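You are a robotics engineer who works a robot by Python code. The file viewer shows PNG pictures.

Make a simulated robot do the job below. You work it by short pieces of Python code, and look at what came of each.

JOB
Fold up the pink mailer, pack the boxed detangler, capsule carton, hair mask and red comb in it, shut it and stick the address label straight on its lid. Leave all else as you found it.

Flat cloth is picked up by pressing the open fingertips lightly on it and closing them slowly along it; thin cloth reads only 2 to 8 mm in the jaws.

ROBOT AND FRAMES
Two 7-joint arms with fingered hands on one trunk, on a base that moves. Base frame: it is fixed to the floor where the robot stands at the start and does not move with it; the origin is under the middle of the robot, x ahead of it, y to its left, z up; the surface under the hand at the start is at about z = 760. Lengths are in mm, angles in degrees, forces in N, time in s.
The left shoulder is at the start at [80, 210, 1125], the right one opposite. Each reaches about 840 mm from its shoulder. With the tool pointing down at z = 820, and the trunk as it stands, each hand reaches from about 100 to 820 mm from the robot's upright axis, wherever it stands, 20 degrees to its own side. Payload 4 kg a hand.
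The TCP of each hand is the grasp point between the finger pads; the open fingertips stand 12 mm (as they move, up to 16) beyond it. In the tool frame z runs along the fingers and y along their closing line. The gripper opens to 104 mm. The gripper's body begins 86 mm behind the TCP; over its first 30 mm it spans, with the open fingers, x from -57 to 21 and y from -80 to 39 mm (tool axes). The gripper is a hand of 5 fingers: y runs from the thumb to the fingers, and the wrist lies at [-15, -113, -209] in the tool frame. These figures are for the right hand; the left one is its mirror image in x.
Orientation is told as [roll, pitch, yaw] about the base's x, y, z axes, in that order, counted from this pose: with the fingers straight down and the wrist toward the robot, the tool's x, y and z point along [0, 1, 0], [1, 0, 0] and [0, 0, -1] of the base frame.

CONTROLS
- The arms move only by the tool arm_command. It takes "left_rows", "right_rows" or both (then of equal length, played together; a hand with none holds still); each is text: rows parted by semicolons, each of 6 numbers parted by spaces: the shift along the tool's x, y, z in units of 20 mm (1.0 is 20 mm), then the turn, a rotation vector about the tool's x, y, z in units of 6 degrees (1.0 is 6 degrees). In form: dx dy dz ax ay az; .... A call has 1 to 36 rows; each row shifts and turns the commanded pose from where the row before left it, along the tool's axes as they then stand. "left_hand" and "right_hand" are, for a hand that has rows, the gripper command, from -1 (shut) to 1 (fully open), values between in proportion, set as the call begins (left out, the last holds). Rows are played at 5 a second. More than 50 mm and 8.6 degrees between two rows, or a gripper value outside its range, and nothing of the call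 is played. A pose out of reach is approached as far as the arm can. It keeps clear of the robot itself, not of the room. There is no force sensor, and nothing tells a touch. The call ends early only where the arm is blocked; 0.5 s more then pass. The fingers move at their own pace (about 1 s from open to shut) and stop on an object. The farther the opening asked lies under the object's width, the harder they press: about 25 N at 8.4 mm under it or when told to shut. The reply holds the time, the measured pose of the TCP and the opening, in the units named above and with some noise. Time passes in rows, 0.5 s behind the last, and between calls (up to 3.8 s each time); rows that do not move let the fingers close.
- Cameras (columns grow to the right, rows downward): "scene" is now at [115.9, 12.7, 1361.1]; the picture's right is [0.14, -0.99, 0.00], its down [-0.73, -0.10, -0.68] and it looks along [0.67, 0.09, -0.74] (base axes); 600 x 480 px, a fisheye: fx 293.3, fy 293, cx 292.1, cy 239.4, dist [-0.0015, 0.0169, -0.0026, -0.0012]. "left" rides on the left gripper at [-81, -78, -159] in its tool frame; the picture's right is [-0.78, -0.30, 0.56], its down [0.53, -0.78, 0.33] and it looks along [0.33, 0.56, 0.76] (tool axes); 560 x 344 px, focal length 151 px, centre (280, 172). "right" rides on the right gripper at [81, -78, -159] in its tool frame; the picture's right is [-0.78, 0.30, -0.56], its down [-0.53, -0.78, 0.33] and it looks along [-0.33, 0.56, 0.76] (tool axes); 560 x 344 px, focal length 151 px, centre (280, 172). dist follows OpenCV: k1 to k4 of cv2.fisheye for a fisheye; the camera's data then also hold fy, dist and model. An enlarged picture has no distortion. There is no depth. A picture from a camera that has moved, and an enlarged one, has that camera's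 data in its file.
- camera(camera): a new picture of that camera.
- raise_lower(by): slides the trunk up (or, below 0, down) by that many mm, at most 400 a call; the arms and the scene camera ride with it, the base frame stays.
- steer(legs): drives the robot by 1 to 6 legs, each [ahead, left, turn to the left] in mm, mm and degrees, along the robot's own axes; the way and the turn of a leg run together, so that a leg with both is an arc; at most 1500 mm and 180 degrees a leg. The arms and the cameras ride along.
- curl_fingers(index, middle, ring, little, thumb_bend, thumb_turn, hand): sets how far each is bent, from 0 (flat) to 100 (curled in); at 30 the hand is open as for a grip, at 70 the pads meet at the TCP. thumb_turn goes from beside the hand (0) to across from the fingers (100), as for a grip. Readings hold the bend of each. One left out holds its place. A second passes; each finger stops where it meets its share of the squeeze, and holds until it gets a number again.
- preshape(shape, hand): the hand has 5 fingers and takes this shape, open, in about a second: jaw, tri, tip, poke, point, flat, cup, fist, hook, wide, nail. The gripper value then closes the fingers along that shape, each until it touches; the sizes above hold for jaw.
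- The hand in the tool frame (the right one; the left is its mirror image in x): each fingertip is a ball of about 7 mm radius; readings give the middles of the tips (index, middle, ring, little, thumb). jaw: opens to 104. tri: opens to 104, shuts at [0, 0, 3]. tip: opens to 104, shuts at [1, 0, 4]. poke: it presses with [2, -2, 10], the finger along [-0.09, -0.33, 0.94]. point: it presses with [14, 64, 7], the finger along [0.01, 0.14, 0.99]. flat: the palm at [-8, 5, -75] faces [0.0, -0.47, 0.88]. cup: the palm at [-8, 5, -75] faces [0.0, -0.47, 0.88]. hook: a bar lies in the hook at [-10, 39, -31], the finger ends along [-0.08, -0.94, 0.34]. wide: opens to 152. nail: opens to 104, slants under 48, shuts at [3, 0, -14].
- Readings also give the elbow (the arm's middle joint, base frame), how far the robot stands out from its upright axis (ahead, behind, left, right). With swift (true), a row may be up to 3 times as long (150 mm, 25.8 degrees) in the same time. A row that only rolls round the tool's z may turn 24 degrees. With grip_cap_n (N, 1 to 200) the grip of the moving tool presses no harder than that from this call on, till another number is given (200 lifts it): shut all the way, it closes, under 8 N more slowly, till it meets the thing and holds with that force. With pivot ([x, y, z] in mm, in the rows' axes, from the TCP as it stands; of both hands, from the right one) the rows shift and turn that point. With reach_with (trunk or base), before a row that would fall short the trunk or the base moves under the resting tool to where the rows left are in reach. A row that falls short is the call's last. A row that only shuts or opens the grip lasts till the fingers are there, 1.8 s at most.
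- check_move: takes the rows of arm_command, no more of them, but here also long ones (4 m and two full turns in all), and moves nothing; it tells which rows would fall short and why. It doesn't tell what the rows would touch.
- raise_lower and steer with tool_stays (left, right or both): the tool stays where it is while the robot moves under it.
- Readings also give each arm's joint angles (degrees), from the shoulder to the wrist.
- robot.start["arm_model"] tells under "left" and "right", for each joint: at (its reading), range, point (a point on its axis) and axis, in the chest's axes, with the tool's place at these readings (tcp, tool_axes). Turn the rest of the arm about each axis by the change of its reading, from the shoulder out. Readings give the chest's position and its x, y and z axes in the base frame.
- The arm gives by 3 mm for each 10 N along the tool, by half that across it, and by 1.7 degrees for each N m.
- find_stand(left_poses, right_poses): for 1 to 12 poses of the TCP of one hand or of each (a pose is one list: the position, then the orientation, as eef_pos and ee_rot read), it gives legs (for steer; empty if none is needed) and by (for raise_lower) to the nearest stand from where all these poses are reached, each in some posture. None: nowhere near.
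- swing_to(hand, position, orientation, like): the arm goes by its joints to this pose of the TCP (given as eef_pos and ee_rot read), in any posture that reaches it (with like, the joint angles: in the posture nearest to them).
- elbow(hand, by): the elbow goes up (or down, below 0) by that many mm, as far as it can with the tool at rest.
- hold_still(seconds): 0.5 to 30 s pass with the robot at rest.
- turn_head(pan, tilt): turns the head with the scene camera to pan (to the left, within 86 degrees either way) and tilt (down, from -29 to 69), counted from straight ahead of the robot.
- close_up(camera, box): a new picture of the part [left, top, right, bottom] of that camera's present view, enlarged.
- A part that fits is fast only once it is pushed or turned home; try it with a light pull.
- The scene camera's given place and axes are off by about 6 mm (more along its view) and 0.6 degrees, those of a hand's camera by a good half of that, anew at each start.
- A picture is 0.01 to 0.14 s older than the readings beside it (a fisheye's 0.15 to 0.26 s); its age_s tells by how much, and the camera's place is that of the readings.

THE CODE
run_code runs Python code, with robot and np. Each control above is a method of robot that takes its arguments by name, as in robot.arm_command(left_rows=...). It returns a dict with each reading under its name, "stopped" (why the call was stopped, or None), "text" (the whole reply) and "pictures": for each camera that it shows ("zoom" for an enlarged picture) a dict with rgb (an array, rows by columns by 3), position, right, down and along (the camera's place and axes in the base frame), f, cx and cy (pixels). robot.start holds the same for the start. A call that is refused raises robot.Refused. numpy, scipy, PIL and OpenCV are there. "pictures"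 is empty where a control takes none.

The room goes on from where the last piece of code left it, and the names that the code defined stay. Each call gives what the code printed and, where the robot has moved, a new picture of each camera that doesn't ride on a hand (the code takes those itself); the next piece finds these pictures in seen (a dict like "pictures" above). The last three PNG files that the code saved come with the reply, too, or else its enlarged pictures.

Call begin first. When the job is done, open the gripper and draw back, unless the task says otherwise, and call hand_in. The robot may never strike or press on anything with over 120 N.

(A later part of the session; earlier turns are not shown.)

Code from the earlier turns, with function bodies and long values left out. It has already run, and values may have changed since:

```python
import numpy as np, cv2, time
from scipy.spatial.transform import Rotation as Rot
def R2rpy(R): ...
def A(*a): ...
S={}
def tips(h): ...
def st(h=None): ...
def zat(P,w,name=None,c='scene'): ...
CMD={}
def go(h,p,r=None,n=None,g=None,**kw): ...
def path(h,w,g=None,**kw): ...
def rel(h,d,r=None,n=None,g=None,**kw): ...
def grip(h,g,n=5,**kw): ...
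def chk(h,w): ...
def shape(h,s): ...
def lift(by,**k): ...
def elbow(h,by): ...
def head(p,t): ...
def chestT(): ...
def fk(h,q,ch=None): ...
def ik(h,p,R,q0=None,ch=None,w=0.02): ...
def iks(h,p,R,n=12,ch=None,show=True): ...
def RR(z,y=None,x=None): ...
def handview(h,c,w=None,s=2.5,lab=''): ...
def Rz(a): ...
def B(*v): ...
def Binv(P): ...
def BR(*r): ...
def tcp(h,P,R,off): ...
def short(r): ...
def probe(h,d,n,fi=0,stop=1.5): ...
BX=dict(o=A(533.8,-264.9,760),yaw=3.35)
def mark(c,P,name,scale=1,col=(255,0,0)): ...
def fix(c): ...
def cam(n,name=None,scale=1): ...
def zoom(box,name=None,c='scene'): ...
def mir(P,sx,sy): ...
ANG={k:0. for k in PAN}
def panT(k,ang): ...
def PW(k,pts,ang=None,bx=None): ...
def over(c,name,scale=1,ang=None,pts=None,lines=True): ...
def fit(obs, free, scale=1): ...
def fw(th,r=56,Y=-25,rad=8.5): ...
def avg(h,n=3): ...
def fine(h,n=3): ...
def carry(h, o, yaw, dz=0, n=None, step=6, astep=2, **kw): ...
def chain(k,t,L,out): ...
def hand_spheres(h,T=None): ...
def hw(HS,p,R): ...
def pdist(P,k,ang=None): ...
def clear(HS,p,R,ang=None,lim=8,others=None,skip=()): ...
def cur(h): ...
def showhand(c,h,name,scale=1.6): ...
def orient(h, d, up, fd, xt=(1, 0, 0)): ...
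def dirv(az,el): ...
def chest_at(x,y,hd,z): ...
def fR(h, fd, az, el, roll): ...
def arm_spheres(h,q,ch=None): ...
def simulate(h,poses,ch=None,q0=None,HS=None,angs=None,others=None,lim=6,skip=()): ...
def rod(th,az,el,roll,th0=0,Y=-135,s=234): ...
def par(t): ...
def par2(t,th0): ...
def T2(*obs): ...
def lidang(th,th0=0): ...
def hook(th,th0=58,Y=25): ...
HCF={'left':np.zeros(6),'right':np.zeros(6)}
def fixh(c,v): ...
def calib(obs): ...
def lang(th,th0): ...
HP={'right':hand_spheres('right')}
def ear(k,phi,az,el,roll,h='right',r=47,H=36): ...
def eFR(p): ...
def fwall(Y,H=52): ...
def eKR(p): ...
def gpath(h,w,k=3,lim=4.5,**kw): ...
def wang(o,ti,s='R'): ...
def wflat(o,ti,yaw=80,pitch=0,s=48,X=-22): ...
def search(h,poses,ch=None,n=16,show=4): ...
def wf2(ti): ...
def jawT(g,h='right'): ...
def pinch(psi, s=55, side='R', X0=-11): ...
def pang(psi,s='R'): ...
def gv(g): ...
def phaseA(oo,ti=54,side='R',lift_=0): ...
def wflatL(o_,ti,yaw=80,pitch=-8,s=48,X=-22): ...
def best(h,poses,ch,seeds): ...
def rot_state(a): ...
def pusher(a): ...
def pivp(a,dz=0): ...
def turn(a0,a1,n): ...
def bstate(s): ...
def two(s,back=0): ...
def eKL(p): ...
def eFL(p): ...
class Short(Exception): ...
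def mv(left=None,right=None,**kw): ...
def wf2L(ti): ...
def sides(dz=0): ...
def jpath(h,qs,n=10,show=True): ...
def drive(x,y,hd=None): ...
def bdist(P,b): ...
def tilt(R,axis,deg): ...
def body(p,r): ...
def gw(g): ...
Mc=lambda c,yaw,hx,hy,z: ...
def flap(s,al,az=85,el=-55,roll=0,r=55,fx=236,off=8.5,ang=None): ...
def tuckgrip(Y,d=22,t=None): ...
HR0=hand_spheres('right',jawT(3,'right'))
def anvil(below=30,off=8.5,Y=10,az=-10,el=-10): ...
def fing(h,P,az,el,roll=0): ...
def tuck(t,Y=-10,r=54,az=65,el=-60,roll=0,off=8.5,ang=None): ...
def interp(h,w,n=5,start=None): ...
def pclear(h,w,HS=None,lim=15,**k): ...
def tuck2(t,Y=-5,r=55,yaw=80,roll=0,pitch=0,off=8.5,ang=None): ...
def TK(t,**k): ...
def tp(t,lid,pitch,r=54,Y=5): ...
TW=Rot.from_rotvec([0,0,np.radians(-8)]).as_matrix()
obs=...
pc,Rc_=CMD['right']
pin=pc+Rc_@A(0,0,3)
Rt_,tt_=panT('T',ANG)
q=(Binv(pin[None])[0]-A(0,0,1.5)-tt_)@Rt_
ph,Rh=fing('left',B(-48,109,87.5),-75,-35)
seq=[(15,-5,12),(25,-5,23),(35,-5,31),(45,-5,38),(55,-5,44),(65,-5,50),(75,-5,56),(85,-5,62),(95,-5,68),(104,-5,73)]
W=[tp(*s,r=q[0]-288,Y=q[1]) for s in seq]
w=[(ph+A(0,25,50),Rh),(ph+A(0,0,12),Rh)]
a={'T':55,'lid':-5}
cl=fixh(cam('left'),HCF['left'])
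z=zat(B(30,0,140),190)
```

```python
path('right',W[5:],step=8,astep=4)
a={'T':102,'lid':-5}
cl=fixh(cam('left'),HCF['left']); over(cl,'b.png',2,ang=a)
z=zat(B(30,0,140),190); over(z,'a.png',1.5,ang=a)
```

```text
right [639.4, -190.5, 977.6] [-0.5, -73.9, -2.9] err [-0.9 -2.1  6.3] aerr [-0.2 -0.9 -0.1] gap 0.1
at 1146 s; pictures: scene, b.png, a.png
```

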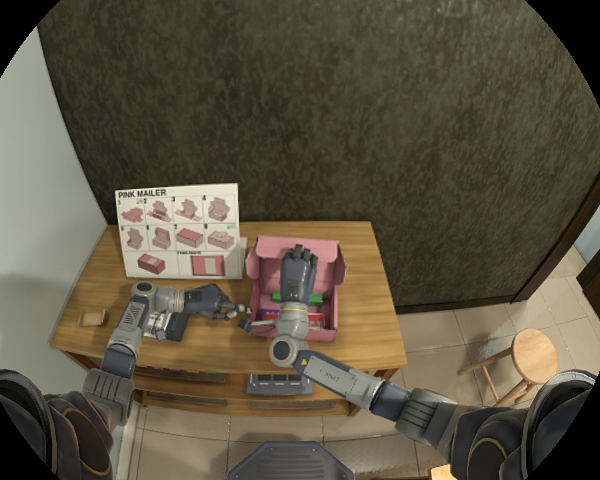

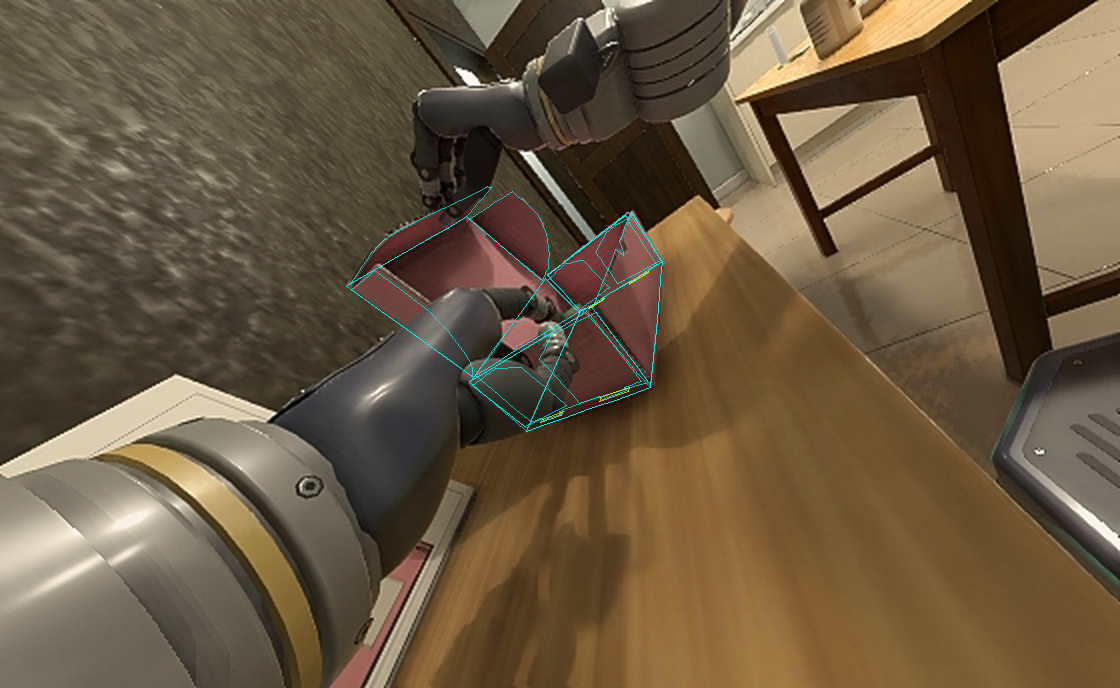

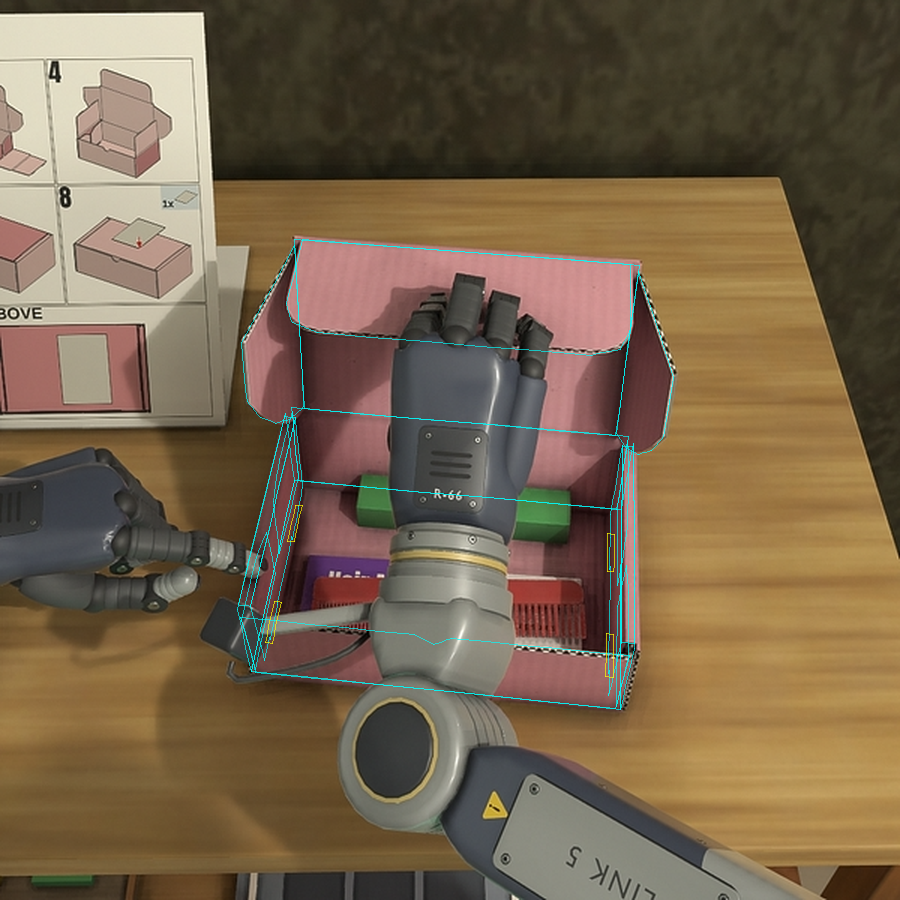

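```python
path('right',[W[8],W[7],tp(72,-2,58,r=q[0]-288,Y=q[1])],step=8,astep=4)
grip('right',gv(50),n=4)
p,R=CMD['right']; go('right',p-R[:,2]*70,R,step=15)
go('left',ph+A(0,25,50),Rh,step=15)
w=[(A(540,-380,1030),(0,-35,30))]; pclear('right',w); chk('right',w); path('right',w,step=25); st()
cl=fixh(cam('left'),HCF['left']); over(cl,'b.png',2,lines=False)
z=zat(B(30,0,140),190); over(z,'a.png',1.7,lines=False)
```

```text
right [638.6, -189.1, 1001.8] [-0.6, -58.2, -3.1] err [ 0.2 -0.8  2.4] aerr [-0.3 -0.2 -0.4] gap 0.1
right [638.8, -189.2, 1001.9] [-0.3, -58.1, -3.3] err [ 0.4 -0.9  2.5] aerr [-0.2 -0.1 -0.3] gap 49.6
right [579.2, -185.5, 1037.1] [-0.3, -58.1, -3.3] err [ 0.1 -0.6  0.6] aerr [-0.2 -0.1 -0.3] gap 49.6
left [550.4, 2.6, 864.0] [2.1, -32.7, -77.0] err [-2.1  1.8  0.2] aerr [-0.1 -0.1  0. ] gap 96.0
every row is in reach
right fingertips at the last pose, as now bent (base frame): [[562.0, -362.0, 1048.0], [571.0, -376.0, 1047.0], [577.0, -392.0, 1050.0], [580.0, -408.0, 1062.0], [519.0, -394.0, 1011.0]]
right [540.6, -380.7, 1033.7] [0.0, -34.8, 30.2] err [ 0.6 -0.7  3.7] aerr [-0.1  0.2  0.2] gap 49.6
left [551.2, 2.9, 865.9] [1.9, -32.7, -77.0] gap 0.0 q [44.5, 37.4, -44.4, 49.6, 95.8, -86.3, -101.8] elb [220.4, 137.7, 1019.1]
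right [540.6, -380.7, 1033.7] [0.0, -34.8, 30.2] gap 49.6 q [24.8, 3.5, -1.4, 118.6, 51.6, -69.6, -44.3] elb [132.8, -414.1, 964.3]
t 1154.5 stopped None base [45.8, -208.4, 2.9] chest [46.9, -209.7, 1265.8]
at 1154 s; pictures: scene, b.png, a.png
```

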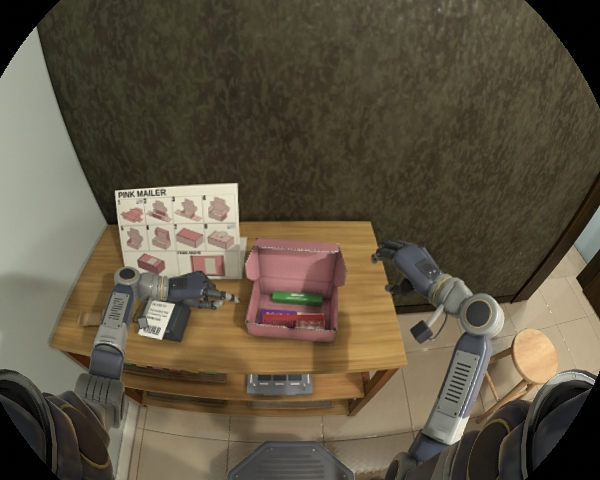

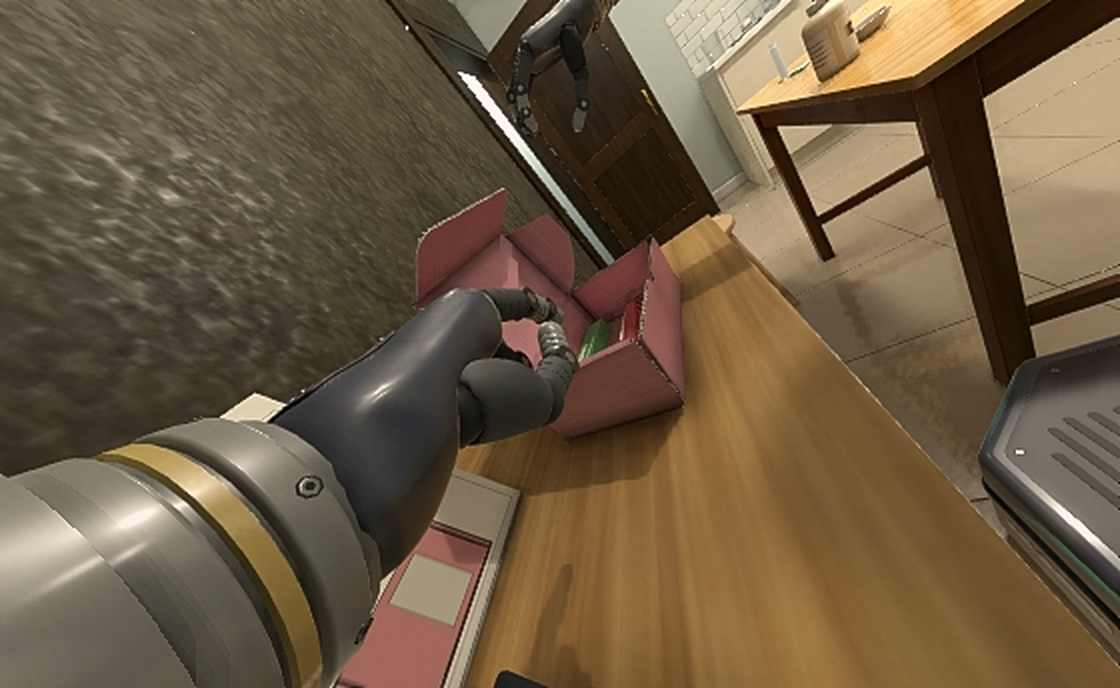

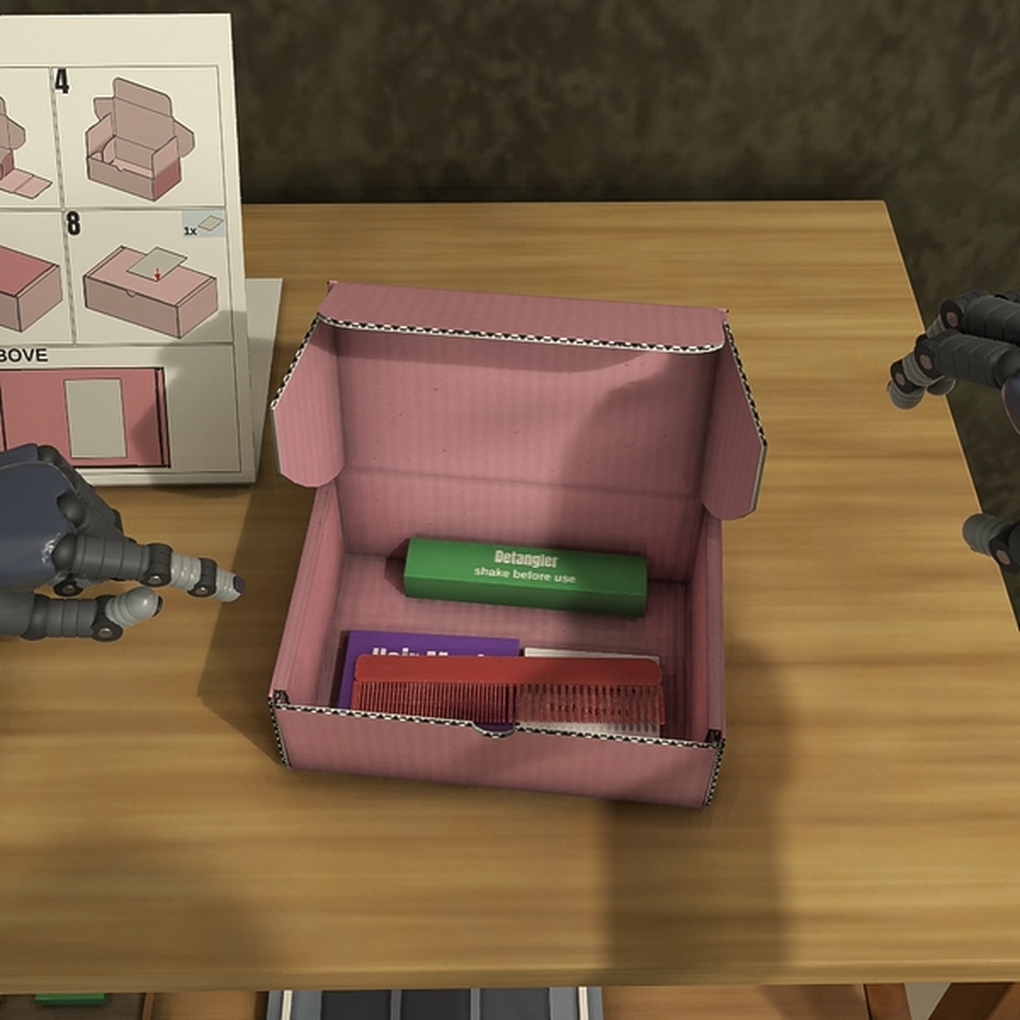

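```python
obs=[(z,'F',(-150,-113.5),(716,747)),(z,'base',(-73,-113.5),(702,806)),(z,'F',(-150,0),(494,726)),(z,'wR',(257,-173),(764,445)),(z,'wR',(211,-173),(754,509)),
(z,'lid',(288,105),(331,284)),(z,'lid',(288,-105),(727,312)),(z,'wL',(257,173),(273,406)),(z,'wL',(211,173),(281,469)),(z,'F',(-150,113.5),(278,705)),(z,'base',(-73,113.5),(290,767)),(z,'T',(360,0),(520,337)),
(cl,'wR',(257,-173),(547,215),2),(cl,'F',(-150,-113.5),(654,239),2),(cl,'F',(-150,113.5),(638,341),2),(cl,'T',(354,-94),(503,190),2)]
fit(obs,['x','y','yaw','lid','T','wR','wL'],1.7)
shape('right','point')
def lidang(phi):
    K=float(np.interp(phi,[-3,12],[85,88.5]));return {'K':K,'lid':phi+90-K}
def FP(s,al,phi,el=-45): return flap(s,al,80,el,r=26,fx=254,ang=lidang(phi))
ph0=ANG['K']+ANG['lid']-90; print(ph0)
seq=[(55,ph0),(72,ph0),(103,ph0),(103,15),(103,35),(103,55)]
for s,h in(('R','right'),('L','left')):
    simulate(h,[FP(s,*x) for x in seq],q0=A(S[h+'_joint angles']),HS=HP[h],angs=[{**lidang(x[1]),'w'+s:max(72,x[0])} for x in seq],lim=15)
```

```text
{'x': 591.3, 'y': -191.9, 'yaw': -3.0, 'lid': -1.1, 'T': 64.5, 'wR': 72.2, 'wL': 73.6} res [1.  1.  1.1 0.3 0.8 0.4 0.3 0.3 0.2 1.9 1.5 2.5 1.3 3.7 3.1 2.2]
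-6.1886165046447985
0 e0 mg25 [22, 47, -5, 43, 63, -90, -92] elb [ 331. -485. 1048.] wr [ 620. -564. 1070.] ['wR-idxT 8'] []
1 e0 mg25 [21, 46, -5, 46, 63, -90, -90] elb [ 325. -482. 1042.] wr [ 615. -558. 1070.] ['wR-idxT 1'] []
2 e0 mg26 [20, 44, -5, 49, 63, -89, -89] elb [ 320. -476. 1036.] wr [ 611. -544. 1071.] ['wR-idxT 0'] []
3 e0 mg23 [22, 35, -5, 61, 62, -92, -87] elb [ 281. -468. 1008.] wr [ 568. -542. 1058.] ['wR-idxT 0'] []
4 e0 mg23 [23, 28, -5, 66, 62, -92, -88] elb [ 252. -461.  992.] wr [ 539. -540. 1034.] ['lid-idx1 14', 'wR-idxT 1'] []
5 e0 mg25 [24, 24, -5, 66, 62, -90, -93] elb [ 232. -455.  984.] wr [ 520. -539. 1002.] ['lid-idx1 10', 'wR-idxT 0'] []
0 e4 mg2 [16, 69, -41, 4, 99, -85, -111] elb [ 370.  104. 1147.] wr [ 653.  173. 1072.] ['wL-idxT 8'] []
1 e0 mg2 [16, 69, -41, 4, 99, -86, -110] elb [ 370.  103. 1145.] wr [ 653.  170. 1070.] ['wL-idxT 1'] []
2 e0 mg14 [19, 65, -42, 16, 98, -84, -104] elb [ 355.  112. 1124.] wr [ 647.  156. 1071.] ['wL-idxT 1'] []
3 e0 mg32 [29, 54, -44, 37, 95, -83, -96] elb [ 306.  137. 1078.] wr [ 605.  159. 1058.] ['wL-idxT 1'] []
4 e0 mg32 [33, 48, -46, 44, 93, -83, -96] elb [ 277.  140. 1054.] wr [ 576.  160. 1034.] ['lid-idx1 14', 'wL-idxT 1'] []
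5 e0 mg33 [35, 44, -47, 44, 91, -82, -100] elb [ 260.  136. 1040.] wr [ 557.  161. 1001.] ['lid-idx1 10', 'wL-idxT 1'] []
at 1156 s; pictures: scene
```

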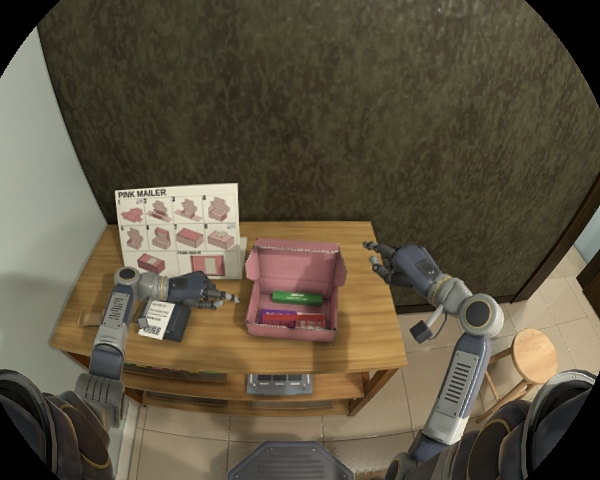

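```python
rel('left',(-20,40,50)); drive(85,-205)
def FP(s,al,phi,el=-45): return flap(s,al,72,el,r=26,fx=254,ang=lidang(phi))
oy=Rz(BX['yaw'])@A(0,1,0)
pl,Rl=FP('L',72,ph0);pr,Rr=FP('R',72,ph0)
wl=[(pl+oy*45,Rl),(pl+oy*12,Rl)];wr=[(pr-oy*55+A(0,0,20),Rr),(pr-oy*12,Rr)]
pclear('left',wl);pclear('right',wr)
r1=chk('left',wl+[FP('L',*x) for x in seq[2:]]);r2=chk('right',wr+[FP('R',*x) for x in seq[2:]])
if 'every row' in r1['text'] and 'every row' in r2['text']:
    mv(left=wl[:1],right=wr[:1],step=25); fine('left'); fine('right'); mv(left=wl[1:],right=wr[1:],step=12); st()
    z=zat(B(50,0,140),170); over(z,'a.png',1.7,pts=[tips('left')[0],tips('right')[0]])
```

```text
left [529.2, 43.6, 916.2] [2.0, -32.8, -77.0] err [-3.3  2.8  2.4] aerr [-0.2 -0.1 -0. ] gap 0.0
left [570.9, 46.3, 915.5] [1.9, -32.8, -77.0] gap 0.0 q [53.0, 38.8, -45.1, 58.4, 96.0, -93.3, -95.0] elb [240.0, 163.0, 1022.5]
right [581.6, -375.9, 1033.7] [0.1, -34.8, 30.1] gap 96.0 q [24.8, 3.4, -1.4, 118.6, 51.6, -69.6, -44.3] elb [172.6, -410.7, 964.6]
t 1158.8 stopped None base [82.7, -206.9, 3.0] chest [89.0, -205.6, 1265.7]
  left 9 [665.  -2. 920.] ['wL-idxT 14']
  right 9 [ 644. -388.  920.] ['wR-idxT 13']
every row is in reach
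left fingertips at the last pose, as now bent (base frame): [[570.0, -83.0, 875.0], [567.0, 7.0, 902.0], [580.0, 16.0, 906.0], [590.0, 21.0, 911.0], [554.0, -46.0, 888.0]]
every row is in reach
right fingertips at the last pose, as now bent (base frame): [[560.0, -299.0, 874.0], [547.0, -386.0, 901.0], [559.0, -397.0, 906.0], [569.0, -403.0, 910.0], [540.0, -333.0, 887.0]]
left [665.4, 30.7, 919.9] [2.2, -22.6, -74.0] err [-1.1  0.1 -0.2] aerr [-0.  -0.  -0.2] gap 0.0
right [642.5, -430.6, 938.5] [-2.0, -22.6, 67.7] err [ 0.3  0.5 -1.6] aerr [ 0.1  0.2 -0. ] gap 96.0
left [668.3, 30.2, 920.4] [2.2, -22.6, -74.0] err [ 1.8 -0.4  0.3] aerr [-0.  -0.  -0.2] gap 0.0
right [642.1, -430.8, 942.3] [-2.6, -22.8, 67.9] err [-0.1  0.3  2.2] aerr [ 0.1 -0.4 -0.1] gap 96.0
left [666.7, -2.3, 923.4] [2.2, -22.7, -73.9] err [1.9 0.  3.3] aerr [-0.1 -0.  -0.1] gap 0.0
right [644.7, -388.1, 921.6] [-2.5, -22.7, 67.9] err [0.2 0.  1.5] aerr [ 0.  -0.3 -0. ] gap 96.0
left [666.7, -2.3, 923.4] [2.2, -22.7, -73.9] gap 0.0 q [35.4, 50.2, -45.3, 48.6, 92.3, -79.2, -87.2] elb [319.8, 155.5, 1062.3]
right [644.7, -388.1, 921.6] [-2.5, -22.7, 67.9] gap 96.0 q [26.4, 30.9, -4.7, 69.7, 61.9, -90.5, -80.9] elb [301.5, -467.3, 997.7]
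t 1167.4 stopped None base [82.5, -206.9, 3.0] chest [88.5, -205.9, 1264.3]
at 1167 s; pictures: scene, a.png
```

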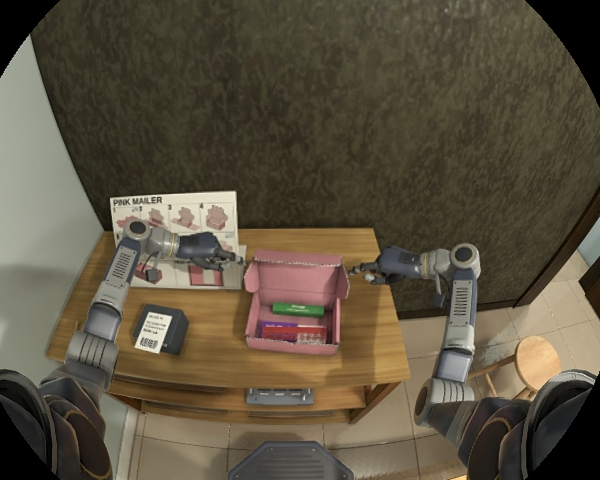

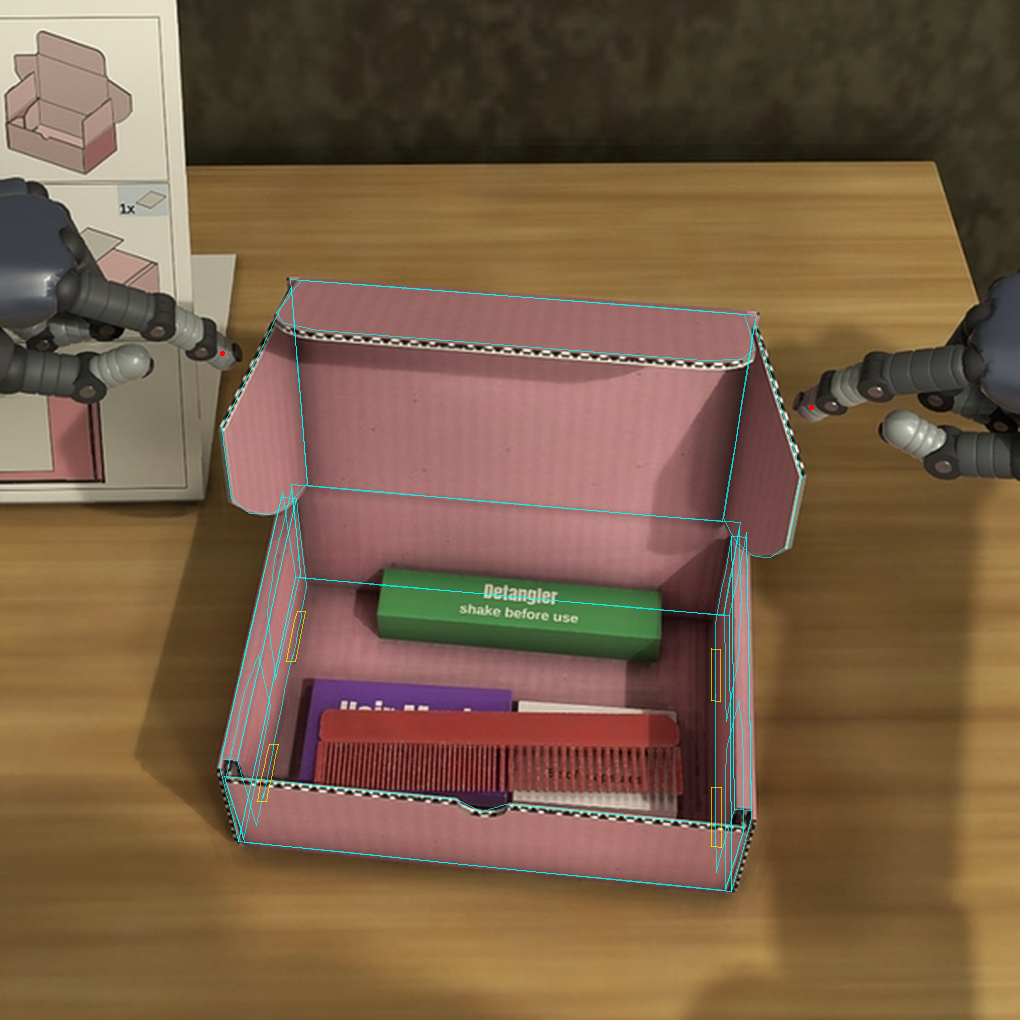

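```python
fine('left');fine('right')
def both(seq,**k): return mv(left=[(*FP('L',*x),1) for x in seq],right=[(*FP('R',*x),1) for x in seq],**k)
both([(65,ph0),(75,ph0),(84,ph0),(92,ph0),(100,ph0)])
a={'wL':100,'wR':100}
z=zat(B(50,0,140),170); over(z,'a.png',1.7,ang=a,pts=[tips('left')[0],tips('right')[0]])
cl=fixh(cam('left'),HCF['left']); over(cl,'b.png',2,ang=a)
```

```text
left [663.6, -2.3, 918.2] [2.1, -22.6, -73.9] err [-1.2  0.  -1.9] aerr [-0.   0.1 -0.1] gap 0.0
right [643.3, -387.9, 919.3] [-2.1, -22.1, 67.7] err [-1.2  0.2 -0.8] aerr [-0.4  0.3 -0.1] gap 96.0
left [657.3, -25.6, 917.6] [2.1, -22.7, -73.8] err [-1.2  0.7 -3.1] aerr [-0.1  0.1 -0. ] gap 95.8
right [640.5, -364.5, 919.9] [-2.1, -22.2, 67.7] err [-0.3 -0.9 -0.8] aerr [-0.3  0.2 -0.1] gap 96.0
at 1174 s; pictures: scene, a.png, b.png
```

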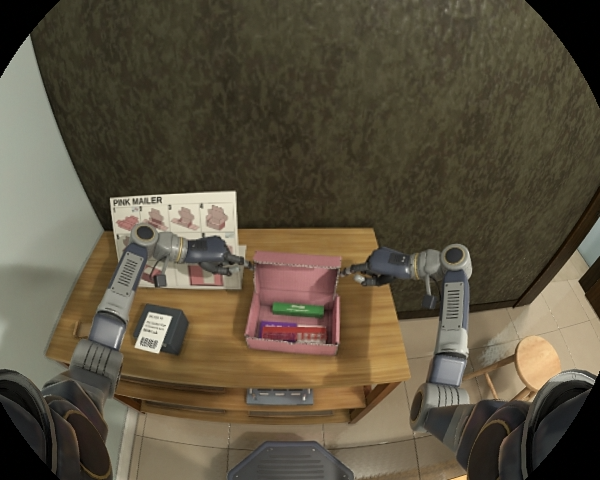

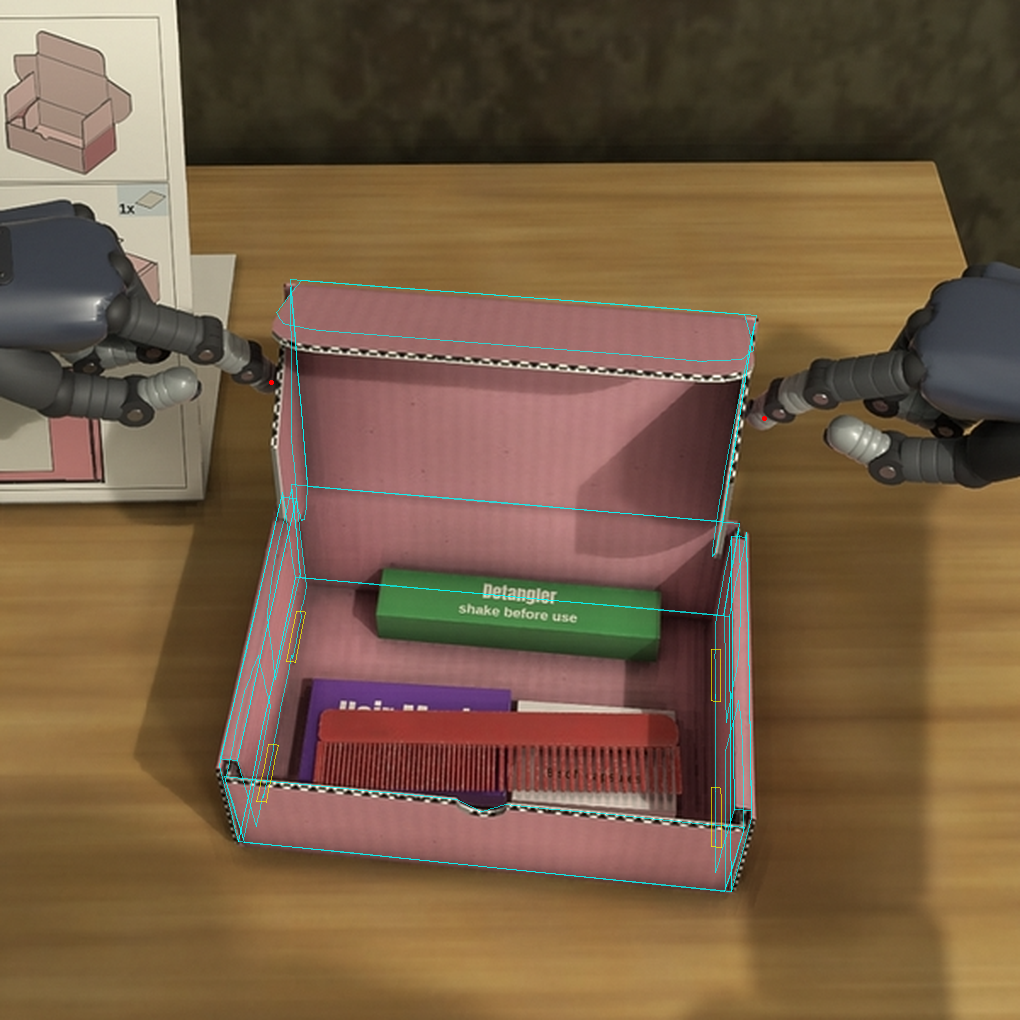

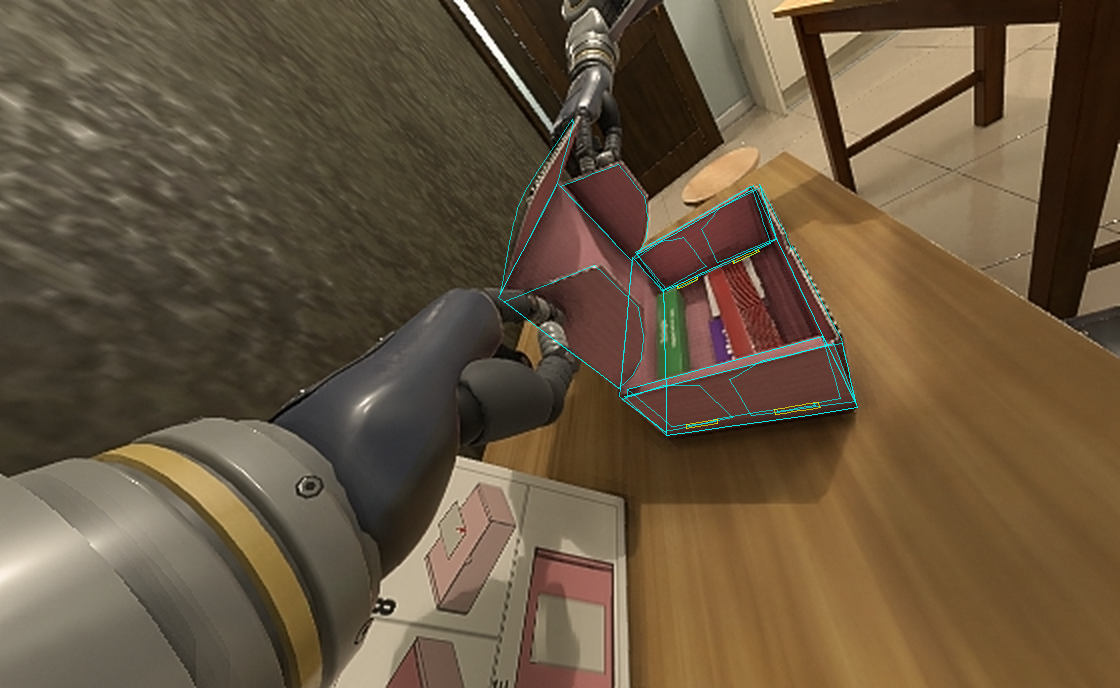

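```python
def both(phis,aL=108,aR=104,**k): return mv(left=[(*FP('L',aL,x),1) for x in phis],right=[(*FP('R',aR,x),1) for x in phis],**k)
both([ph0,ph0,-3,0,3,6,10,14,18,22])
a={'wL':100,'wR':100,**lidang(22)}
z=zat(B(30,0,130),170); over(z,'a.png',1.7,ang=a,pts=[tips('left')[0],tips('right')[0]])
cl=fixh(cam('left'),HCF['left']); over(cl,'b.png',2,ang=a)
```

```text
left [602.0, -27.1, 896.7] [2.1, -22.7, -73.9] err [-2.7  0.2 -4. ] aerr [-0.1  0.1 -0.1] gap 0.0
right [588.4, -357.6, 900.0] [-2.2, -22.1, 67.8] err [ 1.1  1.3 -0.8] aerr [-0.4  0.2 -0. ] gap 0.0
at 1176 s; pictures: scene, a.png, b.png
```

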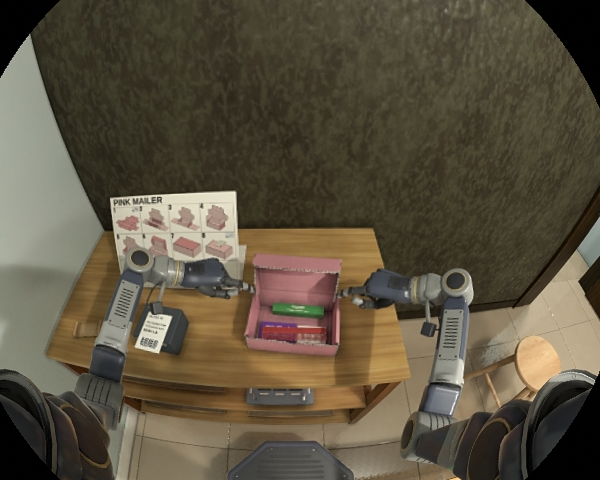

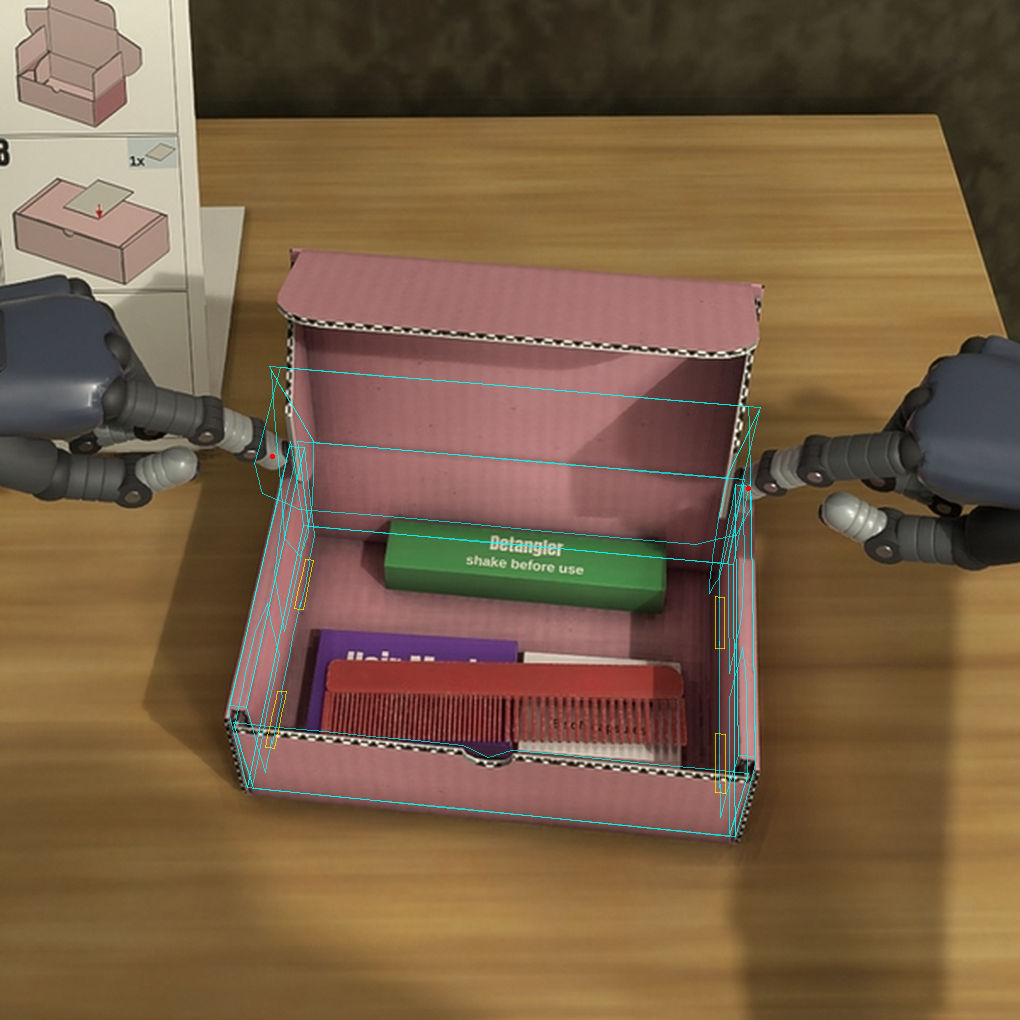

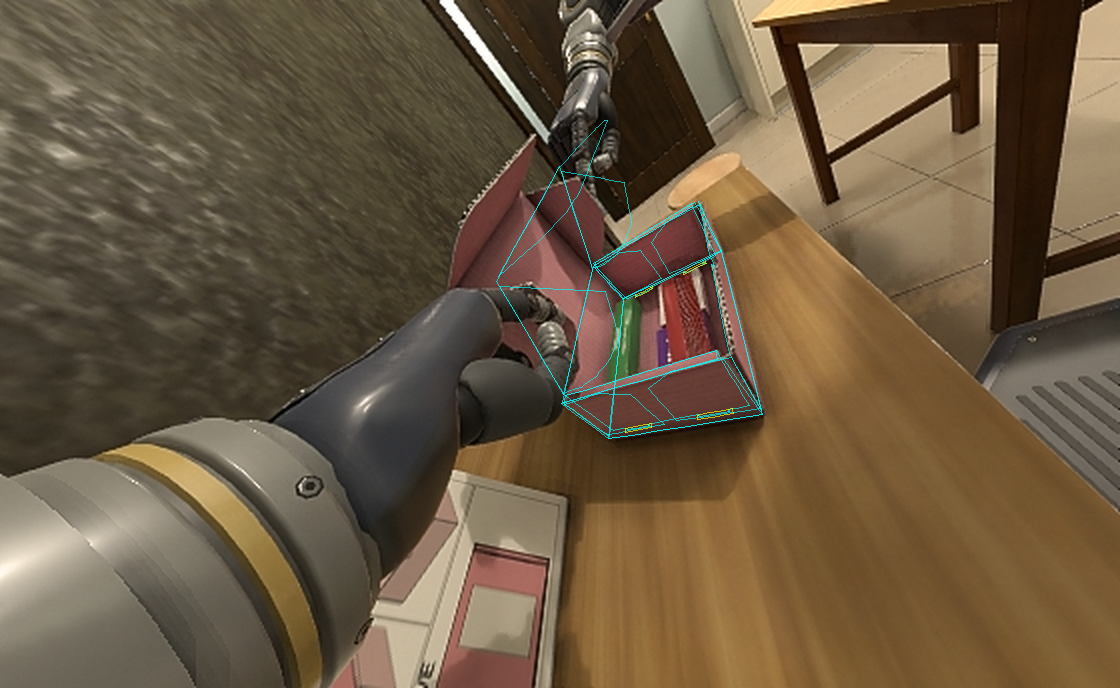

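```python
both([16,10])
mv(left=[(CMD['left'][0]+oy*30,None,5)],right=[(CMD['right'][0]-oy*30,None,5)])
mv(left=[(CMD['left'][0]+oy*40,None)],right=[(CMD['right'][0]-oy*40,None)])
z=zat(B(30,0,130),170); over(z,'a.png',1.7)
def FP(s,al,phi,az=48,el=-20,roll=85): return flap(s,al,az,el,roll,r=26,fx=254,ang=lidang(phi))
seq=[(55,ph0),(72,ph0),(103,ph0),(103,15),(103,35),(103,55)]
for s,h in(('R','right'),('L','left')):
    print(R2rpy(FP(s,*seq[0])[1]).round())
    simulate(h,[FP(s,*x) for x in seq],q0=A(S[h+'_joint angles']),HS=HP[h],angs=[{**lidang(x[1]),'w'+s:max(72,x[0])} for x in seq],lim=15)
```

```text
left [622.6, -27.4, 907.9] [2.2, -22.7, -73.9] err [-2.2  1.  -4.4] aerr [-0.1 -0.  -0.1] gap 95.8
right [607.3, -358.5, 910.1] [-2.0, -22.2, 67.8] err [-0.1  1.5 -2.2] aerr [-0.3  0.3  0.1] gap 96.0
left [625.2, -0.3, 909.4] [2.2, -22.6, -74.0] err [-1.2 -1.9 -2.9] aerr [-0.  -0.  -0.2] gap 0.0
right [606.4, -390.5, 912.1] [-2.3, -22.1, 67.7] err [ 0.5 -0.6 -0.2] aerr [-0.5  0.1 -0.1] gap 96.0
left [625.9, 42.7, 910.9] [2.2, -22.7, -74.0] err [-2.6  1.1 -1.4] aerr [-0.1 -0.  -0.2] gap 0.0
right [604.5, -426.7, 914.1] [-2.3, -22.2, 67.7] err [0.7 3.2 1.8] aerr [-0.4  0.1 -0.1] gap 96.0
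[ 67.   4. -23.]
0 e0 mg47 [31, -6, -19, 100, 53, -45, 18] elb [ 128. -395.  970.] wr [ 422. -444. 1011.] ['wR-thumb2 4', 'wR-idxT 8', 'wR-mid0 13'] []
1 e0 mg46 [31, -8, -19, 101, 52, -45, 18] elb [ 122. -392.  971.] wr [ 416. -438. 1011.] ['wR-idxT 1', 'wR-thumb2 1', 'wR-mid0 10'] []
2 e0 mg45 [30, -9, -21, 102, 50, -43, 20] elb [ 116. -390.  973.] wr [ 412. -424. 1012.] ['wR-idxT 0'] []
3 e0 mg41 [29, -18, -17, 106, 55, -43, 11] elb [  74. -369.  987.] wr [ 370. -422.  999.] ['wR-idxT 0'] []
4 e0 mg42 [28, -24, -14, 105, 62, -41, 0] elb [  48. -357. 1000.] wr [ 341. -421.  975.] ['T-thumb1 15', 'wR-idxT 1'] []
5 e0 mg39 [29, -27, -12, 100, 71, -40, -12] elb [  36. -351. 1008.] wr [ 322. -420.  943.] ['T-thumb1 6', 'wR-idxT 0'] []
[-67.   4.  17.]
0 e0 mg57 [46, 6, -39, 90, 62, -51, 14] elb [156.  27. 967.] wr [ 449.   77. 1011.] ['wL-thumb2 4', 'wL-idxT 8', 'wL-mid0 13'] []
1 e0 mg56 [46, 4, -39, 91, 61, -51, 14] elb [150.  21. 966.] wr [ 443.   72. 1011.] ['wL-idxT 0', 'wL-thumb2 1', 'wL-mid0 10'] []
2 e0 mg54 [46, 2, -40, 93, 59, -50, 15] elb [144.  13. 966.] wr [ 437.   58. 1012.] ['wL-idxT 1'] []
3 e0 mg49 [48, -8, -34, 98, 59, -56, 6] elb [110. -31. 972.] wr [395.  60. 999.] ['wL-idxT 1'] []
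4 e0 mg49 [49, -14, -29, 98, 62, -59, -4] elb [ 91. -60. 980.] wr [366.  62. 975.] ['T-thumb1 15', 'wL-idxT 1'] []
5 e0 mg48 [50, -18, -25, 94, 65, -60, -13] elb [ 83. -74. 986.] wr [347.  63. 943.] ['T-thumb1 6', 'wL-idxT 0'] []
at 1180 s; pictures: scene, a.png
```

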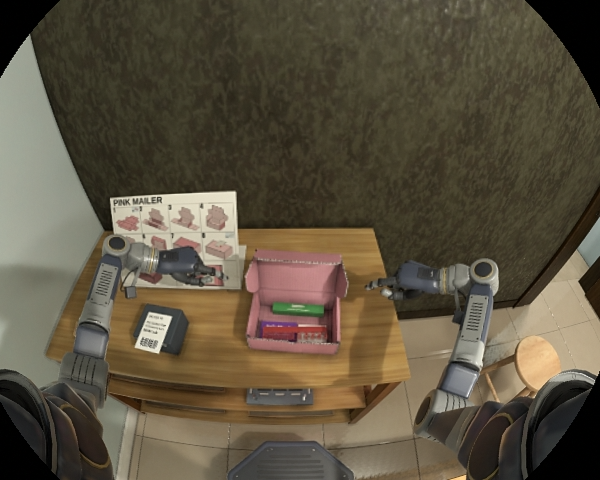

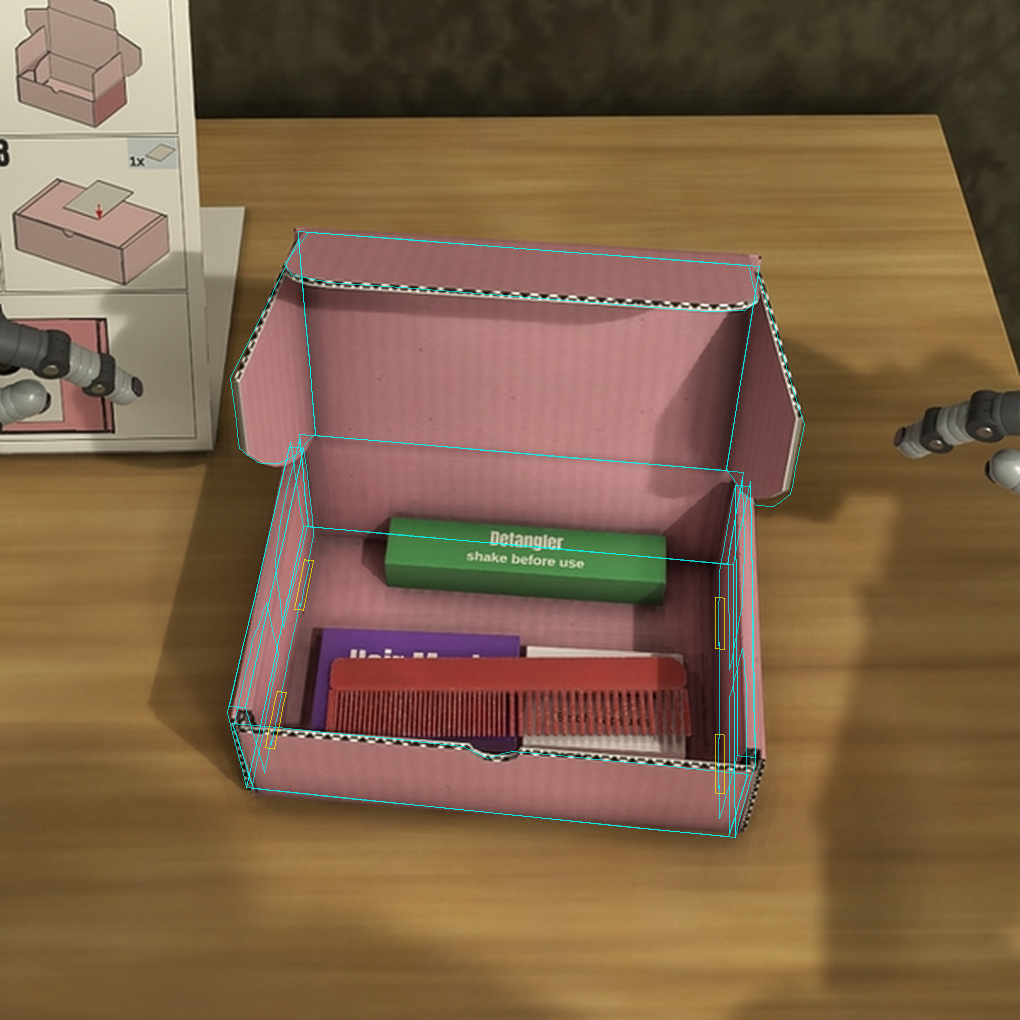

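```python
obs=[(z,'F',(-150,-113.5),(756,769)),(z,'base',(-73,-113.5),(739,832)),(z,'F',(-150,0),(494,750)),(z,'wR',(257,-173),(800,419)),(z,'wR',(211,-173),(786,489)),
(z,'lid',(288,105),(296,231)),(z,'lid',(288,-105),(759,258)),(z,'wL',(257,173),(236,378)),(z,'wL',(211,173),(244,449)),(z,'F',(-150,113.5),(241,729)),(z,'base',(-73,113.5),(256,793)),(z,'T',(360,0),(520,297))]
fit(obs,['x','y','yaw','lid','T','wR','wL'],1.7)
ph0=ANG['K']+ANG['lid']-90
go('right',CMD['right'][0]+A(-60,-20,40),None,step=25)
shape('right','tri'); grip('right',gv(30),n=4); T30=A(S['right_fingertips']); print(T30)
grip('right',gv(3),n=4); T3=A(S['right_fingertips']); print(T3)
grip('right',gv(34),n=4)
Ht30=hand_spheres('right',T30);Ht3=hand_spheres('right',T3)
def PP(al,phi,az,el,r=52,fx=244):
    P=PW('wR',[(fx,-105-r,0)],{**lidang(phi),'wR':al})[0]
    zz=dirv(BX['yaw']+az,el);yy=np.cross(zz,[0,0,1]);yy/=np.linalg.norm(yy);R=np.c_[np.cross(yy,zz),yy,zz]
    return P-R@A(0,0,3),R
sq=[(73,ph0,18,-10),(97,ph0,12,-10),(97,15,12,-18),(97,30,12,-22),(97,42,12,-22),(92,48,12,-22)]
print(R2rpy(PP(*sq[0])[1]).round(),PP(*sq[0])[1].round(2))
simulate('right',[PP(*x) for x in sq],q0=A(S['right_joint angles']),HS=Ht3,angs=[{**lidang(x[1]),'wR':x[0]} for x in sq],lim=15,skip=('wR',))
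for x in sq[-2:]:
    p,R=PP(*x); print([clear(Ht30,p-R[:,2]*d,R,{**lidang(x[1]),'wR':88},10) for d in (0,20,40)])
```

```text
{'x': 591.4, 'y': -193.8, 'yaw': -1.9, 'lid': -2.0, 'T': 66.7, 'wR': 75.2, 'wL': 74.5} res [0.2 1.5 0.7 0.9 0.4 1.  0.7 0.4 0.5 0.7 1.5 0.6]
right [542.9, -448.6, 953.0] [-2.4, -22.1, 67.7] err [-0.9  1.3  0.7] aerr [-0.5  0.  -0.2] gap 96.0
right [543.7, -447.6, 951.1] [-2.3, -22.1, 67.7] err [-0.1  2.3 -1.2] aerr [-0.5  0.1 -0.1] gap 27.9
[[  9.   21.7   3.9]
 [ -8.3  21.9   4.2]
 [-24.6  -6.4 -55.3]
 [-36.9  -7.5 -60.8]
 [  0.  -23.    3.1]]
right [543.7, -447.6, 951.1] [-2.3, -22.1, 67.7] err [-0.1  2.3 -1.2] aerr [-0.5  0.1 -0.1] gap 3.2
[[  9.    8.3   3.9]
 [ -8.2   9.4   4. ]
 [-24.6  -6.4 -55.3]
 [-36.1  -8.5 -60.9]
 [ -0.3  -9.7   3.1]]
right [543.7, -447.6, 951.1] [-2.3, -22.1, 67.7] err [-0.1  2.3 -1.2] aerr [-0.5  0.1 -0.1] gap 32.0
[ 80.   0. -74.] [[ 0.17  0.28  0.95]
 [ 0.05 -0.96  0.27]
 [ 0.98  0.   -0.17]]
0 e0 mg41 [66, -25, -69, 88, 63, 30, 2] elb [  99. -302.  998.] wr [ 395. -265.  960.] [] []
1 e0 mg33 [74, -29, -79, 82, 59, 40, 3] elb [ 109. -278. 1006.] wr [ 400. -219.  960.] [] []
2 e0 mg30 [65, -36, -67, 88, 60, 37, -5] elb [  74. -259. 1029.] wr [ 366. -217.  967.] [] []
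3 e0 mg28 [63, -38, -63, 88, 60, 37, -7] elb [  64. -256. 1036.] wr [ 352. -216.  960.] [] []
4 e0 mg30 [59, -36, -61, 85, 59, 40, -2] elb [  60. -268. 1029.] wr [ 342. -215.  939.] ['F-lit1 11', 'T-thumb0 7', 'oR-lit1 11', 'tR-lit0 12', 'iR-lit1 15'] []
5 e0 mg31 [58, -35, -60, 83, 59, 40, 0] elb [  60. -276. 1026.] wr [ 338. -220.  928.] ['F-lit1 5', 'F-ring1 8', 'T-thumb0 1', 'eFR-lit1 8', 'eFR-midT 10', 'eFR-ring1 12', 'oR-ring1 7', 'oR-lit1 7', 'oR-midT 7', 'tR-midT 7', 'tR-ring1 8', 'tR-lit1 9', 'iR-midT 7', 'iR-ring1 9', 'iR-lit1 12'] []
[['T-thumb0 6', 'wR-idxT 5', 'wR-midT 6'], ['T-thumb0 8', 'wR-idxT 8', 'wR-midT 9'], ['T-thumb1 10']]
[['F-lit1 5', 'F-ring1 8', 'T-thumb0 -0', 'eFR-lit1 8', 'oR-ring1 7', 'oR-lit1 8', 'oR-midT 9', 'tR-ring1 8', 'tR-midT 9', 'iR-ring1 9', 'wR-idxT 9'], ['T-thumb0 1'], ['T-thumb1 4']]
at 1187 s; pictures: scene
```

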